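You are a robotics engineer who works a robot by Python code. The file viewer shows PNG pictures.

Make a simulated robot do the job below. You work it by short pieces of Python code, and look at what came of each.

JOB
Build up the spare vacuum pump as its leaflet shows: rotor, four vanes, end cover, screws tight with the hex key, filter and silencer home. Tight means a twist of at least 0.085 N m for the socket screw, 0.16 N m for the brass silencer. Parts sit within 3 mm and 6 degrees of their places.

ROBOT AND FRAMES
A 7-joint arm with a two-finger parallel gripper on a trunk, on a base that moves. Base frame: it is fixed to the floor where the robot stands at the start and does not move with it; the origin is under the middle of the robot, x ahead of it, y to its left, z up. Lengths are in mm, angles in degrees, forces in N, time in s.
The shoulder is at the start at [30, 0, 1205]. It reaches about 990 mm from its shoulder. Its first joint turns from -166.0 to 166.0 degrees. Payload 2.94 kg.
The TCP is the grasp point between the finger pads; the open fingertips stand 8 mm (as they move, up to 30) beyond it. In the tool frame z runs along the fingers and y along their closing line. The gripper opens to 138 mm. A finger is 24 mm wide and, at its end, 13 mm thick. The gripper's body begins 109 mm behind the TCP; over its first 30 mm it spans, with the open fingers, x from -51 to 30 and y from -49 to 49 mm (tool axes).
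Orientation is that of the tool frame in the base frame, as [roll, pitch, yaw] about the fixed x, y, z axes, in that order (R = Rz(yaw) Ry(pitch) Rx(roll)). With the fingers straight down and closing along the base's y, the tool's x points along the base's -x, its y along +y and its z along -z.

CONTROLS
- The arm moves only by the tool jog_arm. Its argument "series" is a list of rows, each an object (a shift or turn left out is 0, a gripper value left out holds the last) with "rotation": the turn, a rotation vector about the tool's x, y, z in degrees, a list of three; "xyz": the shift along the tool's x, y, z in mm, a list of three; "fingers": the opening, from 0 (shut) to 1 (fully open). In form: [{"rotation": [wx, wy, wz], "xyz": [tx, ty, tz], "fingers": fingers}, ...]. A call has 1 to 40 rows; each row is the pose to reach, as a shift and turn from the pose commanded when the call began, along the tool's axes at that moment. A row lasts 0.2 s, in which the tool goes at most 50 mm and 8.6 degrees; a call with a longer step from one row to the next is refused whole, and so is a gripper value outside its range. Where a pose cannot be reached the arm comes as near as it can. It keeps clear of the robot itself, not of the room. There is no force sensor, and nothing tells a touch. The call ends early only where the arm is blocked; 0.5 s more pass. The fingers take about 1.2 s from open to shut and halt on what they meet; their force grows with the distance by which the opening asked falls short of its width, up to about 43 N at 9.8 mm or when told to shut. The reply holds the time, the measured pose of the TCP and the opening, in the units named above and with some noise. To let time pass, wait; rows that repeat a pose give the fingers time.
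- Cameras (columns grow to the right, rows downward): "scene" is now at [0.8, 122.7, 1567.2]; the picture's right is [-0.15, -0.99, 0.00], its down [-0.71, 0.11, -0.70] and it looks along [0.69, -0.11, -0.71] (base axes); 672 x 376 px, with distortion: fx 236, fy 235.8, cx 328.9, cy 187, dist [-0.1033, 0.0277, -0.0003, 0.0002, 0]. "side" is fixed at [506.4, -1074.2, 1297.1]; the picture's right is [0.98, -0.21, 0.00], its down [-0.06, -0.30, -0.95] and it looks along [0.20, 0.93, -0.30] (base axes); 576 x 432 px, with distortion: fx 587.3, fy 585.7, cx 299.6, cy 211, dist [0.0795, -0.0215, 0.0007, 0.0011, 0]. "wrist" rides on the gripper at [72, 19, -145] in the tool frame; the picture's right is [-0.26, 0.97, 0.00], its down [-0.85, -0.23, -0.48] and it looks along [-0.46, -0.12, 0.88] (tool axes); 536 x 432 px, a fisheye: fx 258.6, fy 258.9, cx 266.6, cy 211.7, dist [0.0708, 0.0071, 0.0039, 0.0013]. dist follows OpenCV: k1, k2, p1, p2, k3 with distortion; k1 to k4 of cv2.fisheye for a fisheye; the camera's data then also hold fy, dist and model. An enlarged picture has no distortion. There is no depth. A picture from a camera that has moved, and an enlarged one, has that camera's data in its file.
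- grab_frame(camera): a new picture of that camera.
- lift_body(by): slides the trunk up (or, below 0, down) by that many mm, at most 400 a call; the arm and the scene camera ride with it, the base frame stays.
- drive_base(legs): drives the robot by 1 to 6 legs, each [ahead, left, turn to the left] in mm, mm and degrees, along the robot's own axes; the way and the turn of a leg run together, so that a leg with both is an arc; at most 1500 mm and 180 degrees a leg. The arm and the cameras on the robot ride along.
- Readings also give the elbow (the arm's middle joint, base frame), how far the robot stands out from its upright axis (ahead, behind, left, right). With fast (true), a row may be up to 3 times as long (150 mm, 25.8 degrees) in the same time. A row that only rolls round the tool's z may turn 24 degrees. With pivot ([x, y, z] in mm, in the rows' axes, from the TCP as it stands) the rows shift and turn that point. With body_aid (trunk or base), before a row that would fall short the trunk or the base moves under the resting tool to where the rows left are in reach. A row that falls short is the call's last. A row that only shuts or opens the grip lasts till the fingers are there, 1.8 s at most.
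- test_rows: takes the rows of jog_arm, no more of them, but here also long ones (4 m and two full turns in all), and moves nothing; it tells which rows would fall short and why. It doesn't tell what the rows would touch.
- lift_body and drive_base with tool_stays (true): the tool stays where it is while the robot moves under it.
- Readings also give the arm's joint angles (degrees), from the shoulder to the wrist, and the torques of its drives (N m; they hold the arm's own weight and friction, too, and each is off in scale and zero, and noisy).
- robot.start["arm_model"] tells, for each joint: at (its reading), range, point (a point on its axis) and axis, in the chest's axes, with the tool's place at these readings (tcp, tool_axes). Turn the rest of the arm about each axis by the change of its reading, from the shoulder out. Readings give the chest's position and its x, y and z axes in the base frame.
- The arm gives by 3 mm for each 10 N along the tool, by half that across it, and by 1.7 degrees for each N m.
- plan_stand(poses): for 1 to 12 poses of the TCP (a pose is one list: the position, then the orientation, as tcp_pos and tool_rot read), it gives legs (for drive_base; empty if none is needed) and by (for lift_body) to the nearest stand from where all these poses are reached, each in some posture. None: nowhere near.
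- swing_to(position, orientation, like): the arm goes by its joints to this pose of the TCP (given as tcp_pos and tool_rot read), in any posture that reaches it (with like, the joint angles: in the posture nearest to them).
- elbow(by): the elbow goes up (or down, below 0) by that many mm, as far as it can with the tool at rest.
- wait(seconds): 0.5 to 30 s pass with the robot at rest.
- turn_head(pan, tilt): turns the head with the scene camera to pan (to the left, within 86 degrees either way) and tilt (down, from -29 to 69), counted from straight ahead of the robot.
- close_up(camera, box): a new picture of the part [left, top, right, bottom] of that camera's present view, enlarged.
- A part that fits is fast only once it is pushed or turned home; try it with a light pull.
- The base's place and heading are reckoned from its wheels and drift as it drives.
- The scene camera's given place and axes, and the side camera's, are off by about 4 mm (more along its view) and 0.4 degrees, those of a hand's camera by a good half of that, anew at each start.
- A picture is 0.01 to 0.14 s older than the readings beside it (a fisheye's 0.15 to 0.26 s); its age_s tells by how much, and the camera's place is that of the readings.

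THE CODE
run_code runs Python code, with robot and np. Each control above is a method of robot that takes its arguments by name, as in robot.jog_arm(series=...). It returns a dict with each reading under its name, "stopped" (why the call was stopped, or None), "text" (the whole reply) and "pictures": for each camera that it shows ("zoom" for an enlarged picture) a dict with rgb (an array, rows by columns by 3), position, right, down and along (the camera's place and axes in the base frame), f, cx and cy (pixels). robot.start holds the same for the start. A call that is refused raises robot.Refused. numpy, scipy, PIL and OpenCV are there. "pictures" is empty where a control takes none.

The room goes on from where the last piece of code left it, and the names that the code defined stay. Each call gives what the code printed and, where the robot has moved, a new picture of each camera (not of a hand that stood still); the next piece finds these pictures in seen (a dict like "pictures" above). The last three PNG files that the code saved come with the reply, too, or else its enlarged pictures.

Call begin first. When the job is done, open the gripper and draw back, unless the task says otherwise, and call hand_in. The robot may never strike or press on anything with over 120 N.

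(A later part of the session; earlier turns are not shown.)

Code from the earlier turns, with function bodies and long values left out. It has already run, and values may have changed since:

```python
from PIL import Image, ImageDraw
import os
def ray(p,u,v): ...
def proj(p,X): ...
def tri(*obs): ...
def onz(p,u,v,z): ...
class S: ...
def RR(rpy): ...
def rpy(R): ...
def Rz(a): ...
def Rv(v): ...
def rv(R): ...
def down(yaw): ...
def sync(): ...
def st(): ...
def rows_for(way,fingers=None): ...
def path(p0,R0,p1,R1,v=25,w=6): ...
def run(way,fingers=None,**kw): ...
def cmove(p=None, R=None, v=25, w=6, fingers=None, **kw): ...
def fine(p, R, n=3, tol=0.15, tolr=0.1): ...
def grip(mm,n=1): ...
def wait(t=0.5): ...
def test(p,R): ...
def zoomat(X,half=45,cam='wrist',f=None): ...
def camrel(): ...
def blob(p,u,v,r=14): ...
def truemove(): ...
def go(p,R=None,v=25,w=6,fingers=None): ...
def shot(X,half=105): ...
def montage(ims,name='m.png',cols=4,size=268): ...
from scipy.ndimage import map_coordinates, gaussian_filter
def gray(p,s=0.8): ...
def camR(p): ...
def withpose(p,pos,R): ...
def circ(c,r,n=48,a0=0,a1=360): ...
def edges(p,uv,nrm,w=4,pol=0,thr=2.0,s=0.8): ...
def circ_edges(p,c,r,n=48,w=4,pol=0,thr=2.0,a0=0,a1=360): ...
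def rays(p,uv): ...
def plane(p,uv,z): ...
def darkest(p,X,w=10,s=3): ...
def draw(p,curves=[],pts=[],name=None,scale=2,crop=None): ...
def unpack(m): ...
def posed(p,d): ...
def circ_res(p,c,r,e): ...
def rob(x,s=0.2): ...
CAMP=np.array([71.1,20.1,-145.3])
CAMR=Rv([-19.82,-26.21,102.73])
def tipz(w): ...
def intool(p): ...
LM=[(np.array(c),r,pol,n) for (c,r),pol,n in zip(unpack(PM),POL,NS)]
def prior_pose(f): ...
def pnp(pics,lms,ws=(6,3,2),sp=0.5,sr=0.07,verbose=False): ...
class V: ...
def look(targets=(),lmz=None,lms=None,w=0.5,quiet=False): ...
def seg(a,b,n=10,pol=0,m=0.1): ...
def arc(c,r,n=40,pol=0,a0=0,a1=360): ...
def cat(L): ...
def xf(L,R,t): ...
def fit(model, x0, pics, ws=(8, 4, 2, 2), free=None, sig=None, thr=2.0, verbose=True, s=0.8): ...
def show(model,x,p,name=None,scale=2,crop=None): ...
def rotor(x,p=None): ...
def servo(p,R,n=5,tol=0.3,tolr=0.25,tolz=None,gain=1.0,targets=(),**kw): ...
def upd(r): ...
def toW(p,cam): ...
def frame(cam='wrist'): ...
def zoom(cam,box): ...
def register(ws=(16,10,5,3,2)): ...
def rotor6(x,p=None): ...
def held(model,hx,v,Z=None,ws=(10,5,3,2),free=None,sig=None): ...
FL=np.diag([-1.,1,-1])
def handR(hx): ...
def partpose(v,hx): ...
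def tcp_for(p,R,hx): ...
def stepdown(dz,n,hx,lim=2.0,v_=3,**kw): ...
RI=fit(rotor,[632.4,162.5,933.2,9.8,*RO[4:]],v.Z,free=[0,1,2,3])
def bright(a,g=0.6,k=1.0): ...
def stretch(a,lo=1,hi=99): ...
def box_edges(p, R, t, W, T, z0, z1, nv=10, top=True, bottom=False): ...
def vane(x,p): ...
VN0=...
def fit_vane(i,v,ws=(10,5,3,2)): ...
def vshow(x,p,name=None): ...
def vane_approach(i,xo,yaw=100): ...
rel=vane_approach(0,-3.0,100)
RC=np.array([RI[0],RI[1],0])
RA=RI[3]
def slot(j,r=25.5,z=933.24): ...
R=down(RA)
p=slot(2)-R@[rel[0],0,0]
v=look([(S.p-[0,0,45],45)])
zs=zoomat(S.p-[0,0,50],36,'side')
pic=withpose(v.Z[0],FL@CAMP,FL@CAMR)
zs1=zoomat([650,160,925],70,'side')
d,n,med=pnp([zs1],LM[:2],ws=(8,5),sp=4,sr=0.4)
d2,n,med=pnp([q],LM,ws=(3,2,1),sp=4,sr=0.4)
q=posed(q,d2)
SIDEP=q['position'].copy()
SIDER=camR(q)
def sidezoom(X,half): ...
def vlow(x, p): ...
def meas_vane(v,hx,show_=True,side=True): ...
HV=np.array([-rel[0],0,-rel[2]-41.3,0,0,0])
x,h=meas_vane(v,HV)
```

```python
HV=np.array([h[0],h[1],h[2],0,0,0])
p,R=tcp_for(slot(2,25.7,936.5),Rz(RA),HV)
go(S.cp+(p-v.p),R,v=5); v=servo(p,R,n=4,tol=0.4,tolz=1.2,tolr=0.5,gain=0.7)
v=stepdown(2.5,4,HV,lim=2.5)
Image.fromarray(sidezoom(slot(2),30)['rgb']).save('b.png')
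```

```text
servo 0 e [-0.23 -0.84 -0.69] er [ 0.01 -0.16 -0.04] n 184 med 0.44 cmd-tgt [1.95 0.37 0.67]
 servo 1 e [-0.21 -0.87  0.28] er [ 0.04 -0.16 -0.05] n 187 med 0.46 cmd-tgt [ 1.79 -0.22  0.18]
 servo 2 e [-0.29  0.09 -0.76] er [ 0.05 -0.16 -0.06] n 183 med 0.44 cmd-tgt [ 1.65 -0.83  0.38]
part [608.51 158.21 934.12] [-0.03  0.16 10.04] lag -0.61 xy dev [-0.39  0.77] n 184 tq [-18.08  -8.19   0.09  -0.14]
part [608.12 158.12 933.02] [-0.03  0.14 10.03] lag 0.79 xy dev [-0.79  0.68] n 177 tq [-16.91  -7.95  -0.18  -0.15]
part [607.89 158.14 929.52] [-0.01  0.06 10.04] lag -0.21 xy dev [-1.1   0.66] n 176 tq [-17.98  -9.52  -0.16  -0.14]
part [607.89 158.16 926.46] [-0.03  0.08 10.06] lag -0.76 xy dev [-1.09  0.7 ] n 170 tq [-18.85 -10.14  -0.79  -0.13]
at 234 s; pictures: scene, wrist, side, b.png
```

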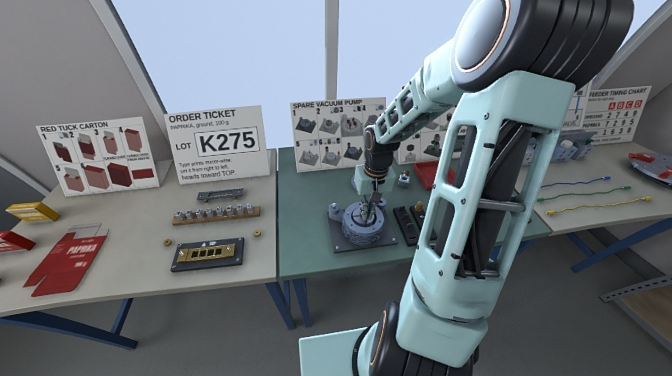

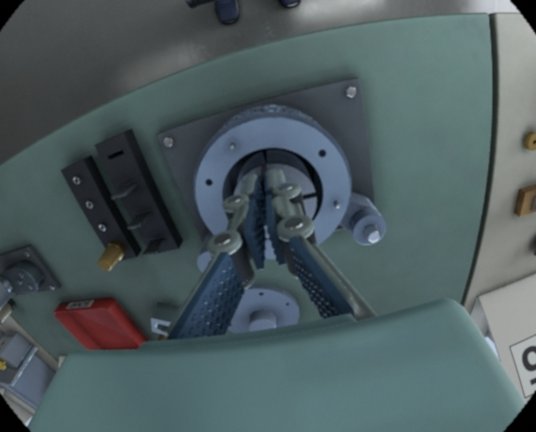

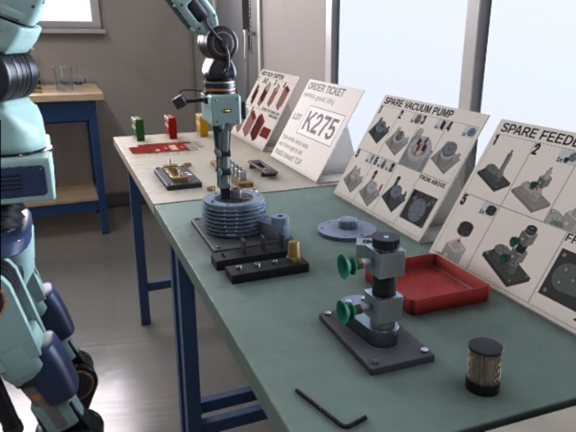

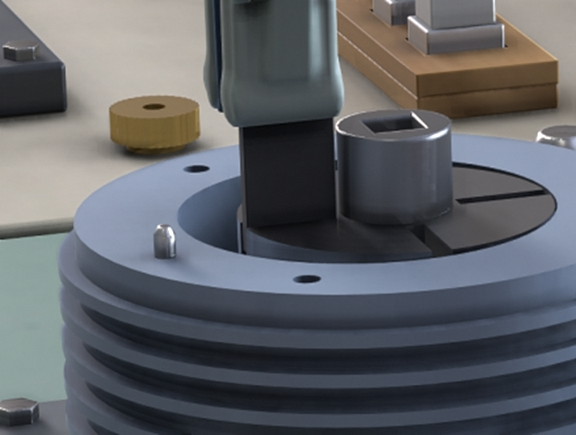

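```python
cmove(S.cp+[-0.7,-0.1,-4],v=2)
v=stepdown(8,2,HV,lim=2.5); 
cmove(S.cp+[0,0,963.2-v.p[2]],v=2); v=look(); print(partpose(v,HV)[0],S.tq)
grip(12); wait(0.5)
go(S.cp+[0,0,45],v=10); grip(60)
v=look([([625,162,935],60)]); Image.fromarray(bright(v.Z[0]['rgb'],0.7)).save('a.png')
Image.fromarray(sidezoom(slot(2),30)['rgb']).save('b.png')
```

```text
part [607.9  158.1  915.51] [ 0.01  0.03 10.03] lag -0.15 xy dev [-0.43  0.7 ] n 174 tq [-18.54  -9.83  -0.82  -0.11]
part [607.86 158.25 907.45] [-0.04 -0.21 10.03] lag -0.23 xy dev [-0.72  0.88] n 171 tq [-18.35  -7.61   0.08  -0.13]
look n 173 med 0.50 d [ 0.17  0.13 -0.12 -0.07 -0.01  0.07] true tcp [604.94 157.69 961.98] true-cmd [-0.67  0.77 -0.66] [-0.06  0.02  0.11]
[607.9  158.14 901.52] [ -0.11 -19.07   0.99  -7.54   0.02  -0.11  -0.12]
look n 204 med 0.52 d [-0.49  0.97  0.16  0.06 -0.03  0.13] true tcp [ 605.82  157.95 1007.33] true-cmd [ 0.21  1.03 -0.31] [-0.03 -0.01  0.1 ]
at 243 s; pictures: scene, wrist, side, a.png, b.png
```

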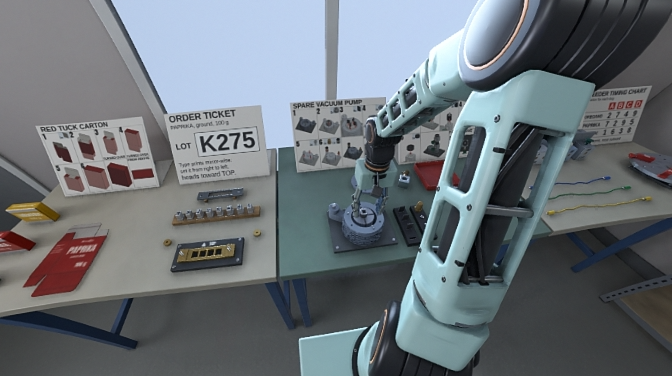

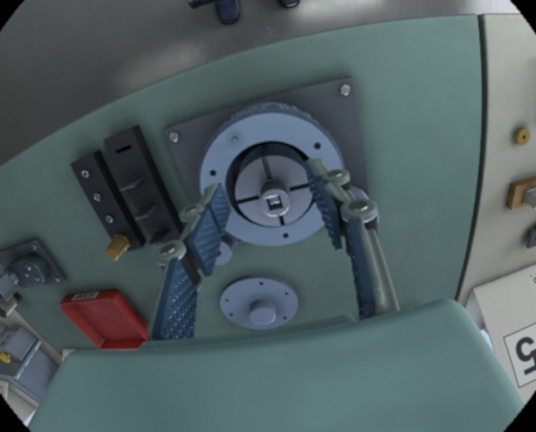

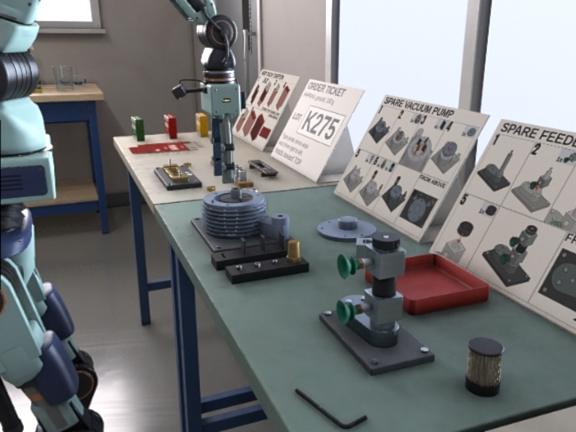

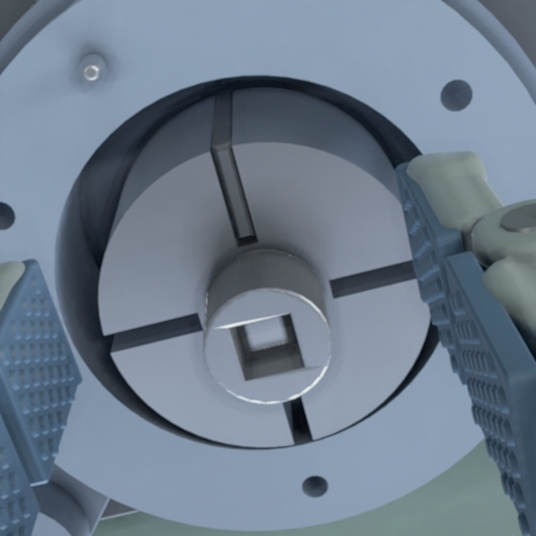

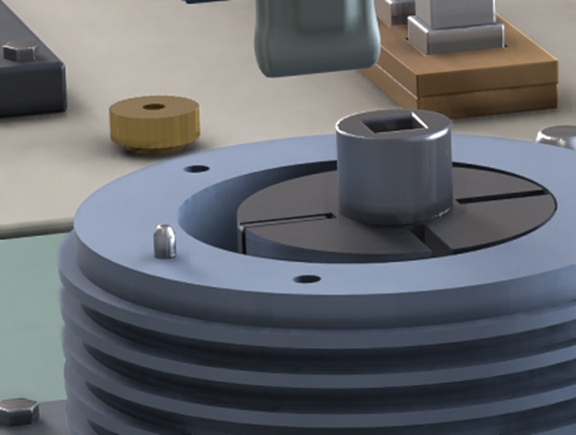

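```python
def refit_rotor(v):
    global RI,RC,RA
    RI=fit(rotor,RI,v.Z,ws=(4,2,2),free=[0,1,3]); RC=np.array([RI[0],RI[1],0]); RA=RI[3]
refit_rotor(v)
def vane_carry(j,psi,rel,r=25.6,side=True):
    global HV,v
    grip(8); grip(0); print('g',S.g)
    if not 3<S.g<5.5: print('bad grasp'); return
    go(S.cp+[0,0,20],v=6); go(S.cp+[0,0,105],v=20)
    yaw=RA+psi; R=down(yaw); p=slot(j,r)-R@[rel[0],0,0]
    go([p[0],p[1],1035],R,w=8); go([p[0],p[1],1022],v=10)
    v=look([(S.p-[0,0,45],45)])
    HV=np.array([-rel[0]-0.3,0,-rel[2]-42.3,0,0,0]); print('expected',HV)
    x,h=meas_vane(v,HV,side=side)
    return h
go(S.cp+[0,0,25])
rel=vane_approach(1,-3.0,100)
if rel is not None and abs(rel[1])<0.9: h=vane_carry(3,90,rel)
```

```text
fit [632.67 162.72 933.24   9.94  36.29   4.54  20.19  13.13  12.58] n 162 / 176 med 0.35
look n 84 med 0.40 d [-0.34 -0.68 -0.67 -0.07 -0.01  0.03] true tcp [625.84 -11.63 944.62] true-cmd [ 0.12 -1.18 -0.38] [-0.17  0.07  0.02]
fit [624.87  -7.31 896.5  100.62   0.     0.    21.     4.  ] n 42 / 46 med 0.48
rel [-4.56  0.13 48.11]
look n 24 med 0.35 d [-0.46 -0.65 -0.52 -0.04  0.03  0.  ] true tcp [624.82  -9.29 911.87] true-cmd [-0.51 -0.36 -1.51] [-0.14  0.13  0.01]
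fit [624.82  -7.27 896.5  100.27   0.     0.    21.     4.  ] n 39 / 46 med 0.90
rel [-2.02 -0.4  15.36]
g 3.8
look n 208 med 0.43 d [-0.29  0.07  0.2  -0.01 -0.05  0.08] true tcp [ 636.71  135.68 1021.31] true-cmd [-0.72  0.17 -0.69] [0.2  0.02 0.08]
expected [  1.72   0.   -57.66   0.     0.     0.  ]
fit [636.47 137.91 961.95 100.02  -1.49   0.08] n 52 / 58 med 0.64
in hand [  2.04  -0.13 -59.37   0.     0.36   1.65]
at 258 s; pictures: scene, wrist, side, a.png
```

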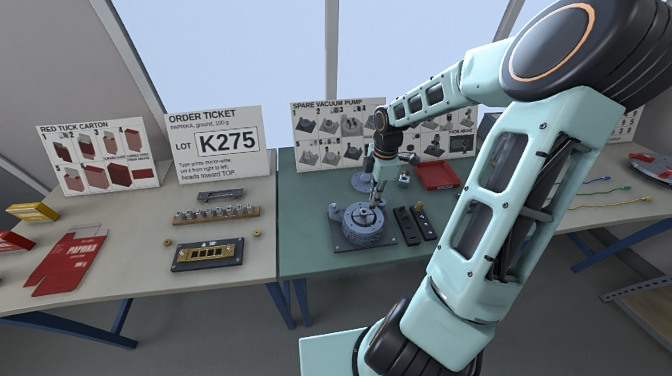

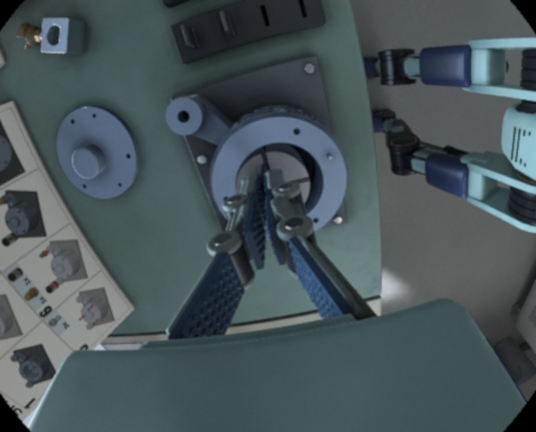

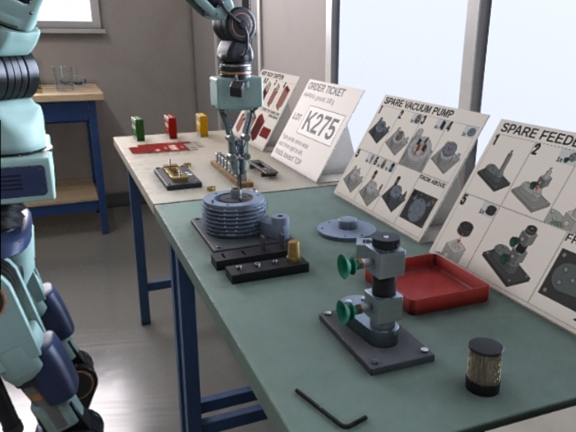

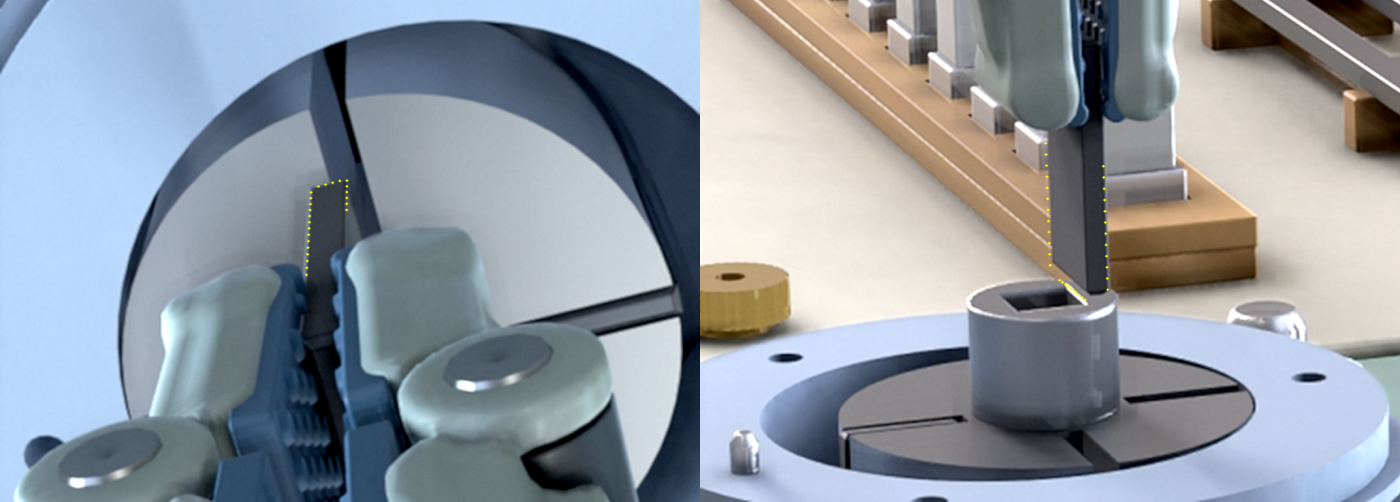

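```python
def vane_insert(j,psi,HV,r=25.7,tol=0.4):
    global v
    p,R=tcp_for(slot(j,r,937.0),Rz(RA+psi),HV)
    go(S.cp+(p-v.p)*[1,1,0],R,v=5); go(S.cp+(p-v.p)*[0,0,1],R,v=8); v=servo(p,R,n=4,tol=tol,tolz=1.2,tolr=0.5,gain=0.7)
    e=p-v.p
    if np.linalg.norm(e[:2])>1.0: print('not aligned'); return False
    print('target',slot(j,r)); z0=v.p[2]-S.cp[2]
    for dz in [2.5,2.5,2.5,3,7,7,7]:
        if v.p[2]-dz<965: break
        cmove(S.cp+[0,0,-dz],v=3); v=look(quiet=True); pp,_=partpose(v,HV); lag=v.p[2]-S.cp[2]-z0
        print('part',pp,'lag %.2f'%lag,'dev',(v.p-S.cp)[:2],'tq',S.tq[[1,3,4,5]])
        if lag>2.4: print('hangs'); return False
    cmove(S.cp+[0,0,963.6-v.p[2]],v=2); v=look(); print(partpose(v,HV)[0],S.tq)
    return v.p[2]<965.5
def vane_release():
    global v
    grip(12); wait(0.5); go(S.cp+[0,0,50],v=10); grip(70)
    v=look([([630,162,935],60)]); Image.fromarray(bright(v.Z[0]['rgb'],0.7)).save('a.png')
    Image.fromarray(sidezoom([632,162,935],30)['rgb']).save('b.png'); refit_rotor(v)
HV=np.array([1.65,0,-57.9,0,0,0])
if vane_insert(3,90,HV,25.9): vane_release()
```

```text
servo 0 e [-0.69 -1.38 -0.32] er [-0.12 -0.09 -0.09] n 209 med 0.47 cmd-tgt [ 0.72 -0.17  0.69]
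 servo 1 e [ 0.25 -0.35 -0.29] er [-0.13 -0.09 -0.09] n 210 med 0.43 cmd-tgt [ 0.24 -1.13  0.47]
 servo 2 e [ 0.09  0.56 -0.24] er [ 0.32 -0.04 -0.08] n 211 med 0.41 cmd-tgt [ 0.41 -1.38  0.26]
 servo 3 e [-1.1  -0.57 -0.26] er [-0.13 -0.08 -0.07] n 216 med 0.45 cmd-tgt [ 0.47 -0.98  0.1 ]
 servo 4 e [-0.05  0.51 -0.22] er [-0.15 -0.08 -0.09] n 213 med 0.45 cmd-tgt [-0.3  -1.38 -0.08]
target [637.14 137.2  933.24]
part [636.06 136.69 934.15] lag -0.58 dev [-0.79  0.68] tq [-19.01  -8.06   0.06   0.09]
part [636.58 136.91 932.41] lag 0.18 dev [-0.4   0.87] tq [-18.16  -7.19   0.12   0.41]
part [636.8  136.32 929.53] lag -0.20 dev [-0.12  0.33] tq [-18.79  -7.87   0.05   0.22]
part [636.95 135.38 926.44] lag -0.29 dev [-0.03 -0.68] tq [-19.41  -7.62   0.07   0.26]
part [636.94 135.88 919.57] lag -0.16 dev [ 0.03 -0.1 ] tq [-19.15  -7.5    0.02   0.2 ]
part [636.83 136.76 911.92] lag -0.81 dev [-0.08  0.77] tq [-19.55  -7.62   0.06   0.12]
look n 202 med 0.61 d [ 0.08 -0.32 -1.01 -0.   -0.08  0.  ] true tcp [637.3  135.25 963.93] true-cmd [ 0.17  1.05 -0.17] [ 0.2   0.17 -0.17]
[637.06 137.04 906.03] [  0.11 -20.18   2.74  -7.57   0.03   0.12  -0.14]
look n 251 med 0.46 d [-0.42 -0.42 -0.56 -0.06 -0.    0.14] true tcp [ 636.76  134.21 1013.77] true-cmd [-0.36  0.02 -0.33] [ 0.18  0.25 -0.14]
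fit [632.61 162.67 933.24   9.97  36.29   4.54  20.19  13.13  12.58] n 172 / 176 med 0.43
at 276 s; pictures: scene, wrist, side, a.png, b.png
```

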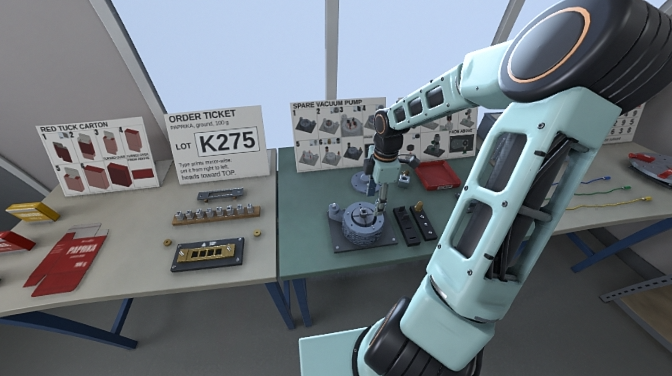

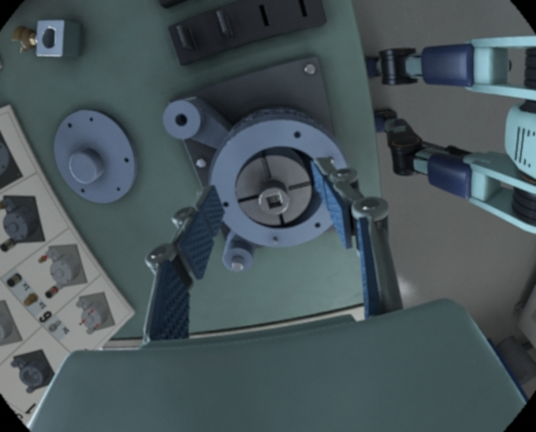

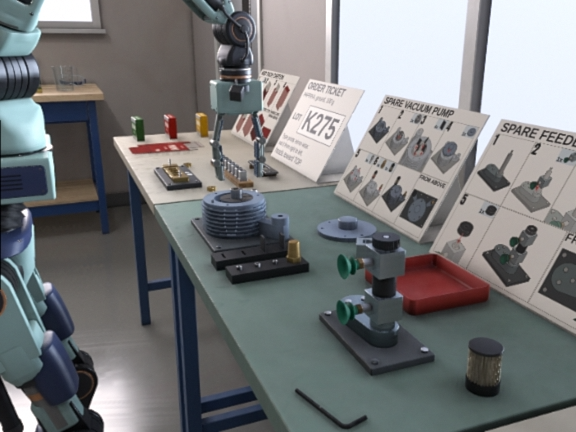

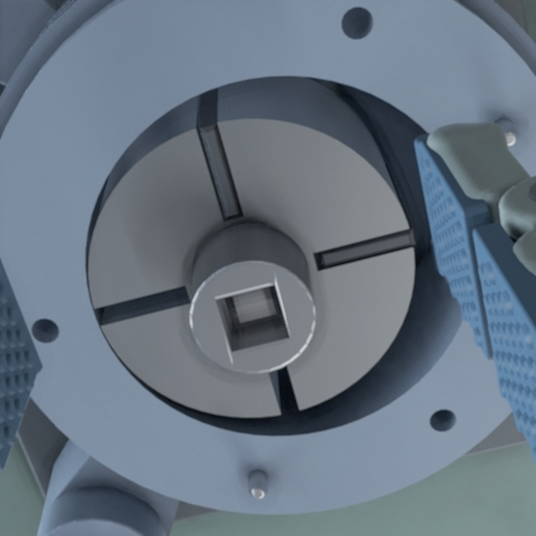

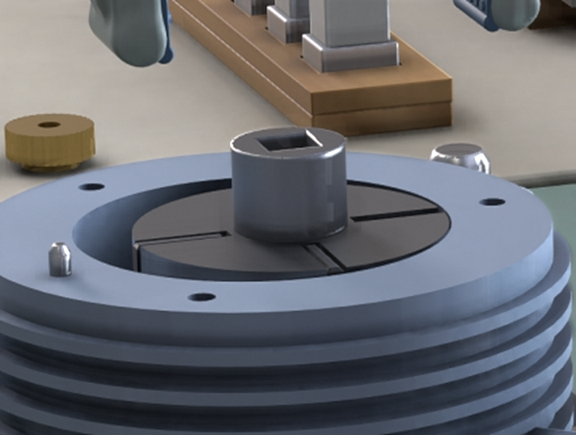

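```python
go(S.cp+[0,0,20])
rel=vane_approach(2,3.0,100)
if rel is not None and abs(rel[1])<0.9:
    os.replace('a.png','c.png'); h=vane_carry(1,90,rel)
```

```text
look n 35 med 0.36 d [-0.67 -0.23 -0.39 -0.04  0.07  0.02] true tcp [662.97   2.56 943.99] true-cmd [-1.21  0.21 -1.01] [-0.19  0.2  -0.04]
fit [665.1   -0.01 896.5   95.25   0.     0.    21.     4.  ] n 31 / 46 med 0.52
rel [ 2.78 -1.85 47.49]
look n 21 med 1.93 d [ 0.68 -0.45 -0.22 -0.04 -0.07 -0.02] true tcp [666.39   3.86 913.84] true-cmd [ 0.43  0.97 -0.15] [-0.22  0.06 -0.03]
fit [665.33  -0.06 896.5  100.42   0.     0.    21.     4.  ] n 45 / 46 med 0.37
rel [ 3.62  1.7  17.36]
look n 15 med 1.08 d [ 0.29  0.67  0.01  0.04 -0.12  0.07] true tcp [665.43   4.16 914.05] true-cmd [0.72 1.99 0.05] [-0.17  0.07  0.1 ]
fit [665.08  -1.72 896.5   99.31   0.     0.    21.     4.  ] n 28 / 46 med 0.37
rel [ 5.68  1.35 17.57]
at 284 s; pictures: scene, wrist, side, a.png
```

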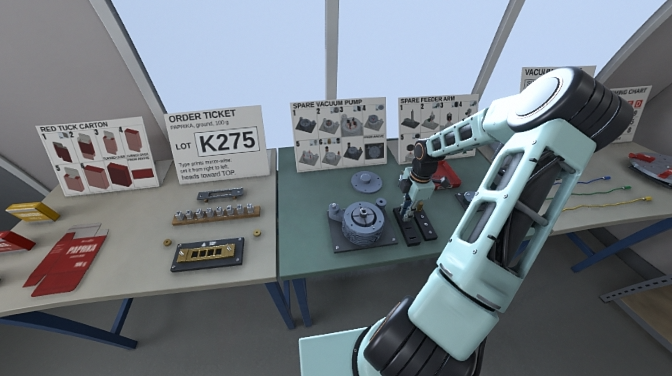

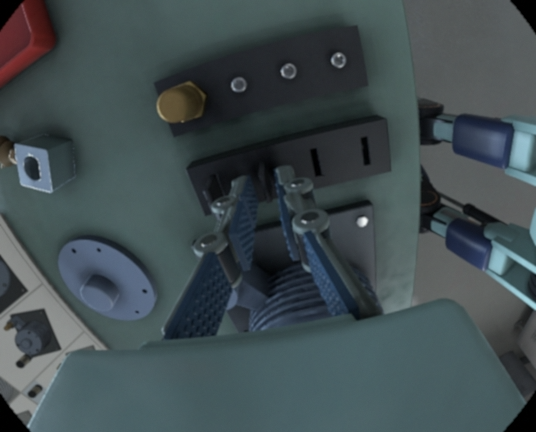

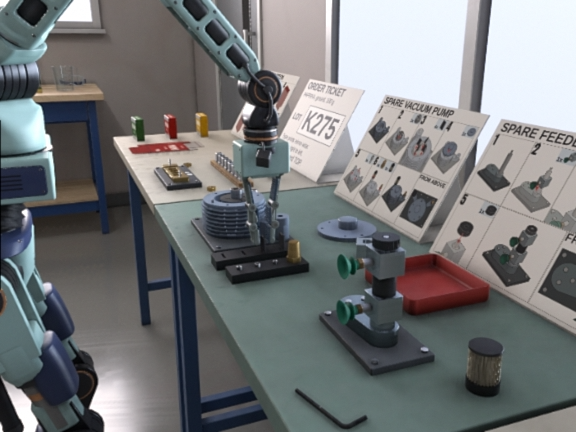

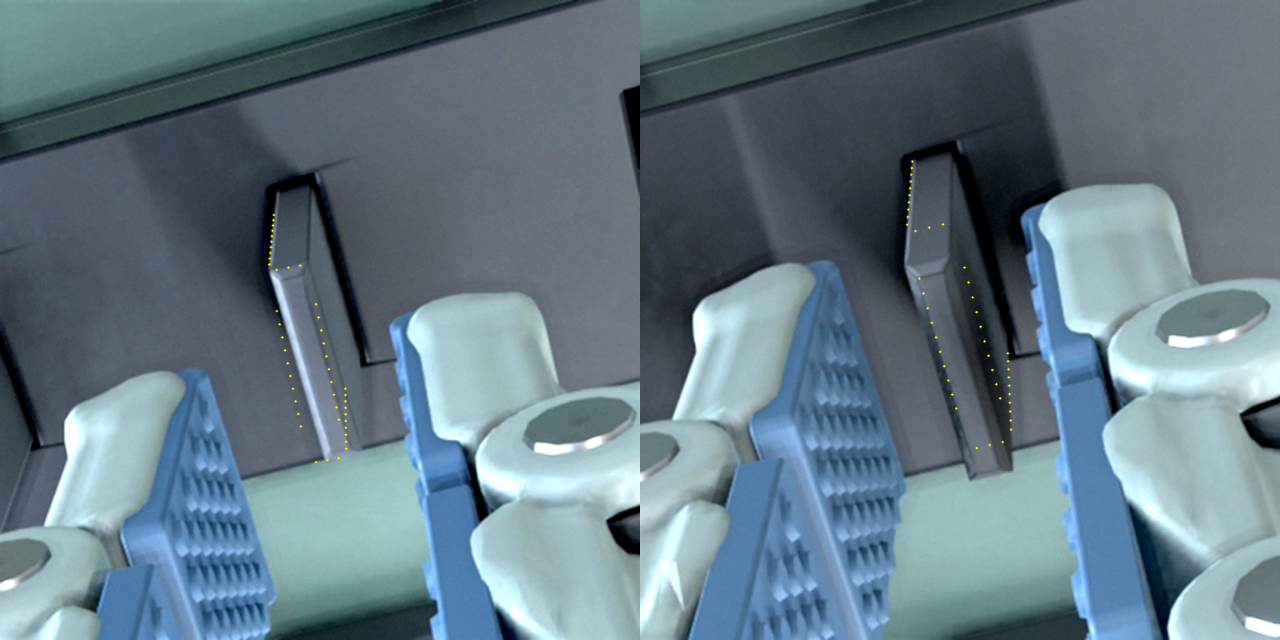

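```python
def score(model,x,p,s=1.2,cap=4):
    P,Q,pol=cat(model(x,p)); uv=proj(p,P); tg=proj(p,Q)-uv; nr=np.stack([-tg[:,1],tg[:,0]],1); nr/=np.linalg.norm(nr,axis=1)[:,None]
    g=gray(p,s); a=uv+nr; b=uv-nr
    d=(map_coordinates(g,[a[:,1],a[:,0]],order=1,mode='nearest')-map_coordinates(g,[b[:,1],b[:,0]],order=1,mode='nearest'))/2
    d=np.where(pol==0,np.abs(d),d*pol); return np.clip(d,-cap,cap).mean()
def grid(model,x,pics,span=3,step=0.2,idx=(0,1),**kw):
    best=(-9,None)
    for a in np.arange(-span,span+.01,step):
        for b in np.arange(-span,span+.01,step):
            y=np.array(x,float); y[idx[0]]+=a; y[idx[1]]+=b; s=sum(score(model,y,p,**kw) for p in pics)
            if s>best[0]: best=(s,y)
    return best[1]
def vane2(x,p):
    L=vane(x,p); R=Rz(x[3]); t=np.array(x[:3])
    return L+xf([seg([-10.5,-2,0],[-10.5,2,0],8,0,.15),seg([10.3,-1.5,0.5],[10.3,1.5,0.5],6,0,.15),seg([-10.5,-2,-22],[-10.5,-2,0],8,0,.1)],R,t)
def fit_vane(i,v):
    vane.a=99.9; vane.t0=VN0[i]; vane.len=22
    x=grid(vane2,[*VN0[i],100.1,0,0,21,4],v.Z,span=2.6,cap=2)
    return fit(vane2,x,v.Z,ws=(3,2),free=[0,1],thr=0.5,s=1.2,sig=[.5,.5])
def vane_fine(i,xo,n=3):
    for k in range(n+1):
        v=look([(VN0[i]-[0,0,8],40)],lmz=[]); x=fit_vane(i,v); rel=v.R.T@(x[:3]-v.p); print('rel',rel)
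        e=v.R@[rel[0]-xo,rel[1],0]
        if (abs(rel[1])<0.5 and abs(rel[0]-xo)<1) or k==n or np.linalg.norm(e)>3: break
        go(S.cp+0.7*e)
    vshow(x,v.Z[0],'c.png'); return rel
rel=vane_fine(2,3.0)
```

```text
look n 0 med 0.00 d [0. 0. 0. 0. 0. 0.] true tcp [664.93   3.38 913.98] true-cmd [ 0.22  1.21 -0.02] [-0.21  0.19  0.03]
fit [664.9   0.5 896.5 100.1   0.    0.   21.    4. ] n 66 / 68 med 0.83
rel [ 2.78  0.46 17.49]
at 284 s; pictures: scene, wrist, side, c.png
```

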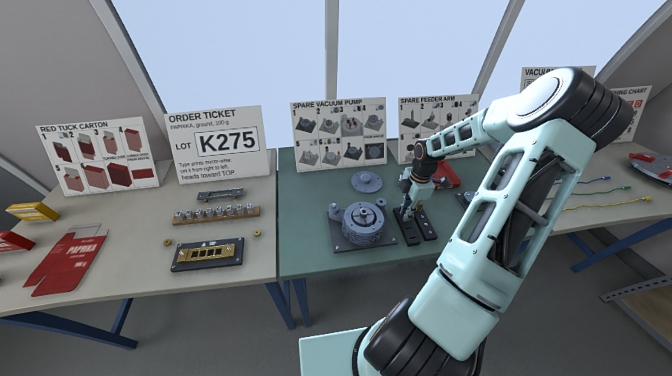

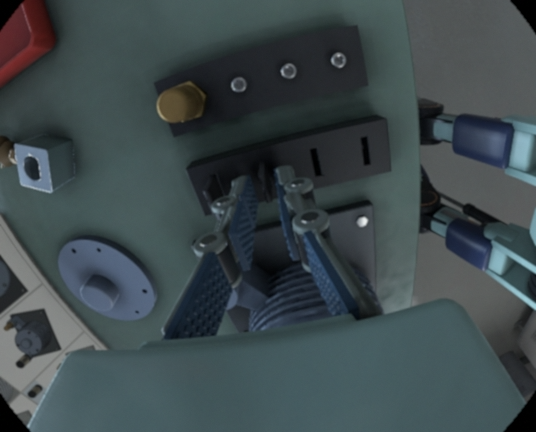

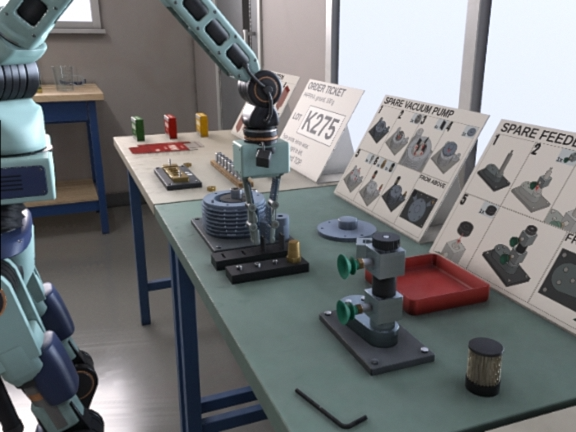

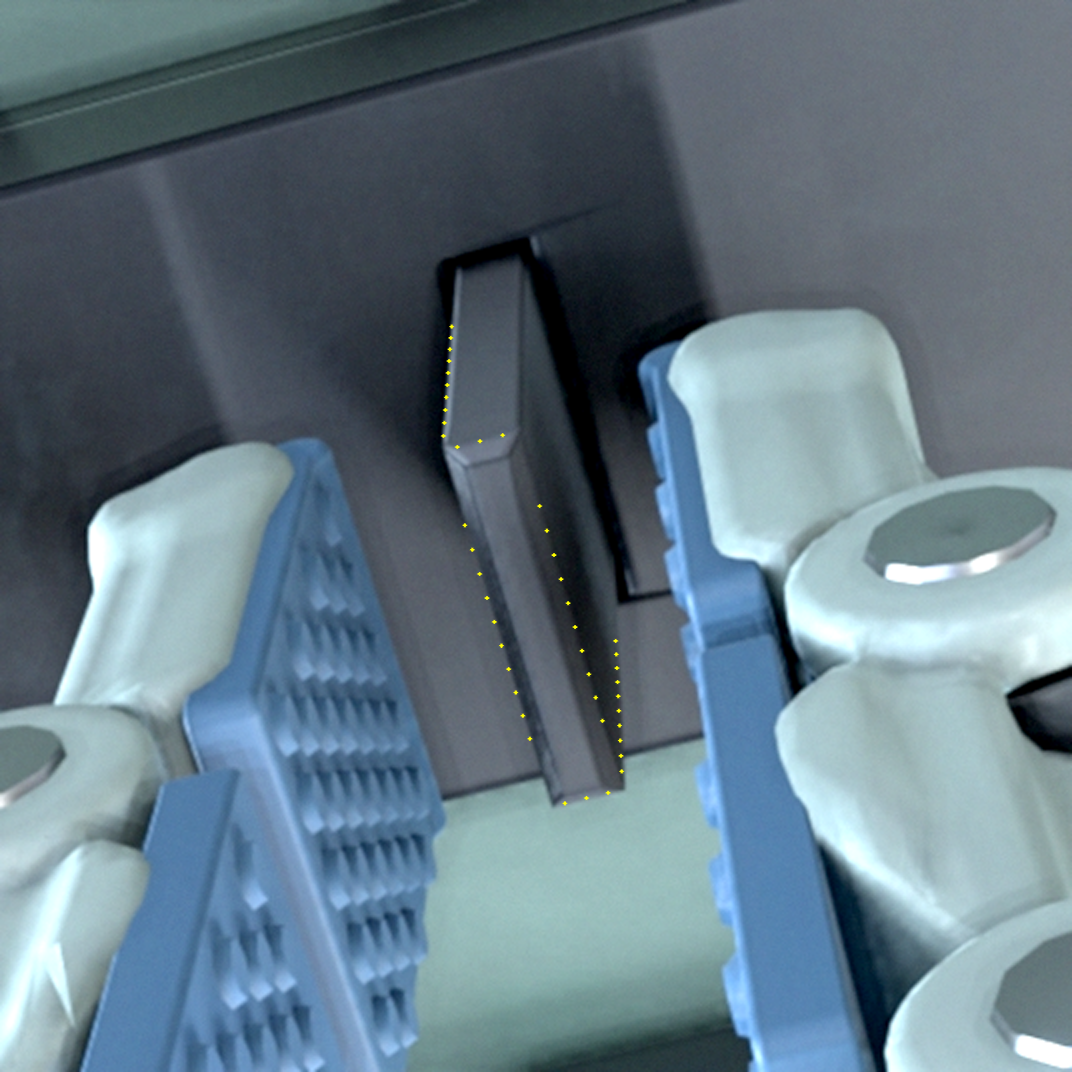

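```python
h=vane_carry(1,90,rel)
```

```text
g 3.9
look n 252 med 0.44 d [ 0.53  0.08 -0.21 -0.04  0.06  0.08] true tcp [ 629.08  189.98 1021.56] true-cmd [ 1.38 -0.65 -0.44] [0.18 0.15 0.17]
expected [ -3.08   0.   -59.79   0.     0.     0.  ]
fit [629.25 186.85 962.6  100.13  -0.14   0.45] n 58 / 58 med 0.42
in hand [ -3.32   0.25 -58.94   0.     0.35   0.27]
at 292 s; pictures: scene, wrist, side, a.png
```

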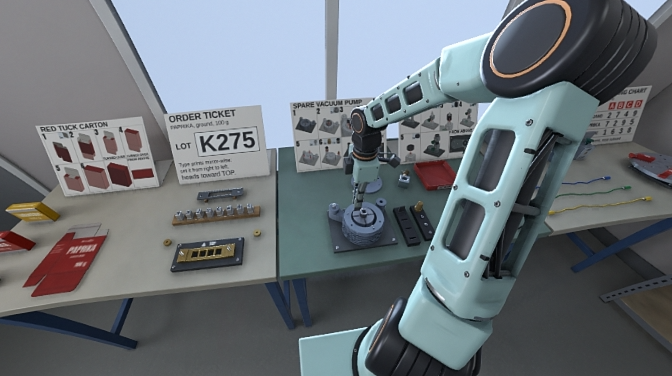

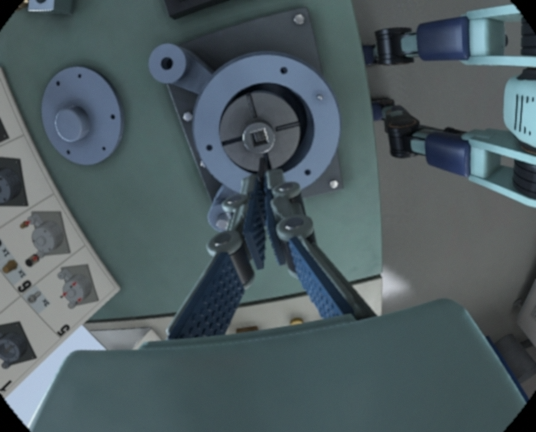

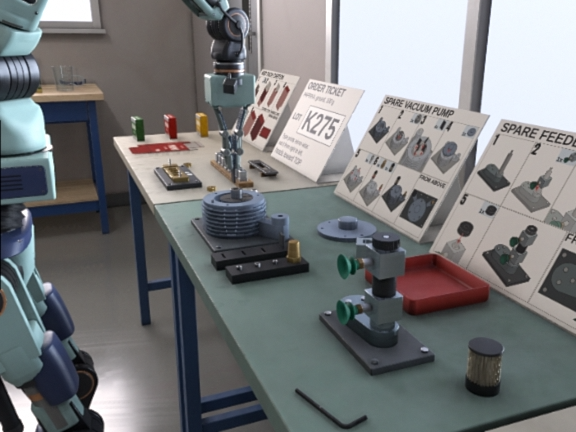

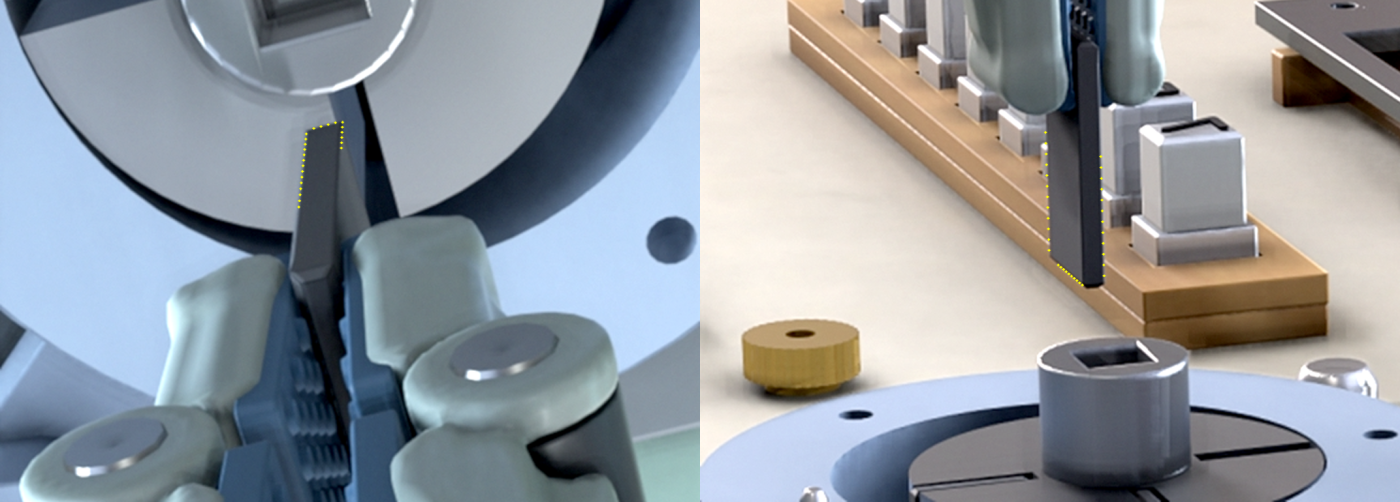

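```python
HV=np.array([-3.3,0.15,-59.0,0,0,0])
if vane_insert(1,90,HV,25.9): vane_release()
```

```text
servo 0 e [ 0.89 -0.36 -0.57] er [-0.25 -0.09 -0.17] n 241 med 0.42 cmd-tgt [-1.38  0.65  0.44]
 servo 1 e [ 0.85 -0.39 -0.72] er [ 0.26 -0.05 -0.15] n 244 med 0.40 cmd-tgt [-0.76  0.4   0.04]
 servo 2 e [-0.68 -0.42  0.72] er [ 0.02 -0.12  0.18] n 242 med 0.40 cmd-tgt [-0.16  0.13 -0.46]
 servo 3 e [-0.65 -0.49  0.71] er [ 0.01 -0.11  0.17] n 241 med 0.42 cmd-tgt [-0.64 -0.17  0.05]
 servo 4 e [ 0.37  0.56 -0.33] er [ 0.   -0.12  0.17] n 244 med 0.38 cmd-tgt [-1.09 -0.51  0.54]
target [628.12 188.18 933.24]
part [627.09 188.15 935.65] lag 0.83 dev [0.15 0.44] tq [-18.59  -7.89   0.02   0.1 ]
part [627.53 188.19 932.93] lag 0.60 dev [0.55 0.56] tq [-17.72  -6.51   0.16   0.45]
part [627.53 187.43 929.77] lag -0.06 dev [ 0.14 -0.34] tq [-17.59  -5.95   0.42   0.9 ]
part [627.43 187.58 926.72] lag -0.11 dev [ 0.05 -0.15] tq [-17.16  -5.36   0.34   1.07]
part [627.37 188.25 919.77] lag -0.06 dev [-0.04  0.51] tq [-17.66  -5.68   0.35   0.87]
part [627.48 188.24 912.13] lag -0.70 dev [0.25 0.52] tq [-19.34  -7.01   0.12   0.41]
look n 229 med 0.53 d [ 0.66  0.59 -0.58  0.02  0.    0.03] true tcp [626.97 191.51 963.41] true-cmd [ 0.36  0.56 -1.11] [0.03 0.08 0.01]
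[627.59 188.3  904.4 ] [  0.17 -18.95   2.73  -7.12   0.06   0.24  -0.14]
look n 262 med 0.37 d [ 0.6  -0.1  -0.34 -0.03 -0.    0.07] true tcp [ 625.99  191.03 1013.48] true-cmd [-0.62  0.09 -1.04] [0.   0.1  0.02]
fit [632.55 162.7  933.24  10.    36.29   4.54  20.19  13.13  12.58] n 176 / 176 med 0.30
at 311 s; pictures: scene, wrist, side, a.png, b.png
```

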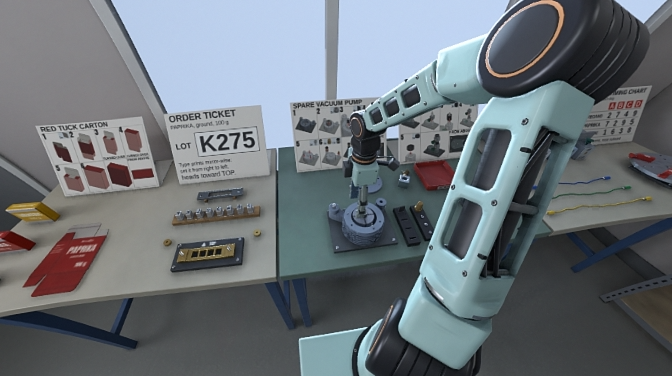

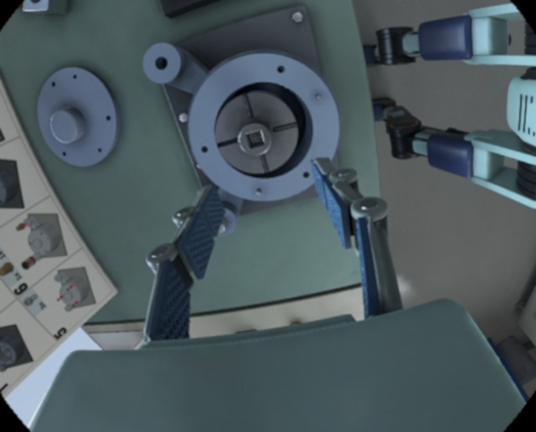

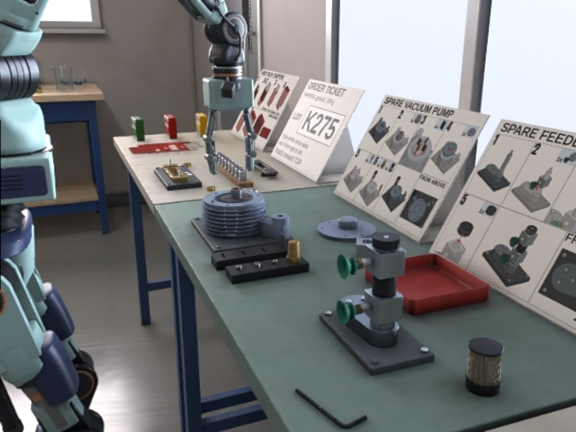

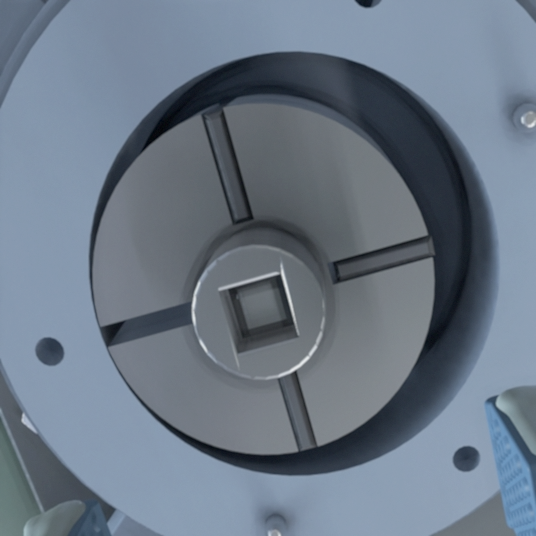

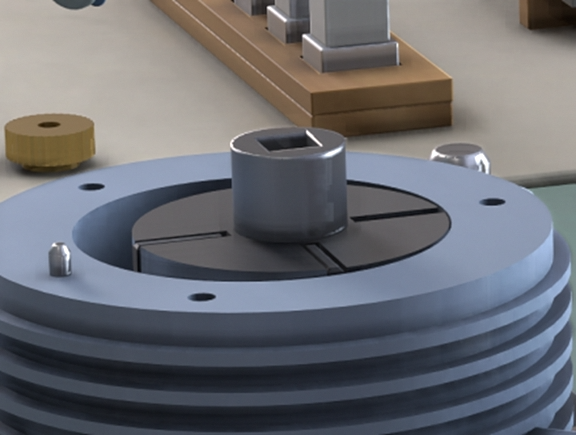

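```python
go(S.cp+[0,0,20])
R=down(100); p=VN0[3]-R@[3,0,0]
go([p[0],p[1],1010],R,w=8); grip(17); go([p[0],p[1],945],v=15)
v=look([(VN0[3]-[0,0,8],40)],lmz=[]); x=fit_vane(3,v); rel=v.R.T@(x[:3]-v.p); print(rel)
e=v.R@[rel[0]-3,rel[1],0]
if np.linalg.norm(e)<3:
    go(S.cp+0.6*e+[0,0,913.5-v.p[2]],v=8); rel=vane_fine(3,3.0)
    if abs(rel[1])<0.8: h=vane_carry(0,0,rel,25.5)
```

```text
look n 0 med 0.00 d [0. 0. 0. 0. 0. 0.] true tcp [703.57  10.04 944.93] true-cmd [-0.21  0.73 -0.07] [ 0.1  -0.05 -0.03]
fit [704.15   7.61 896.5  100.1    0.     0.    21.     4.  ] n 56 / 68 med 0.74
[ 2.56 -0.09 48.42]
look n 0 med 0.00 d [0. 0. 0. 0. 0. 0.] true tcp [704.23   9.64 913.18] true-cmd [ 0.44  0.07 -0.39] [ 0.03 -0.04 -0.06]
fit [704.21   7.53 896.5  100.1    0.     0.    21.     4.  ] n 65 / 68 med 0.93
rel [ 2.09  0.39 16.68]
g 4.2
look n 237 med 0.37 d [-0.25  0.57  0.17  0.02 -0.04  0.17] true tcp [ 660.63  167.95 1022.18] true-cmd [0.91 0.46 0.18] [ 0.    0.04 -0.11]
expected [ -2.39   0.   -58.98   0.     0.     0.  ]
fit [657.86 167.39 963.86   9.89   0.09  -0.17] n 56 / 58 med 0.20
in hand [ -2.78  -0.09 -58.31   0.     0.05  -0.23]
at 326 s; pictures: scene, wrist, side, c.png, a.png
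```

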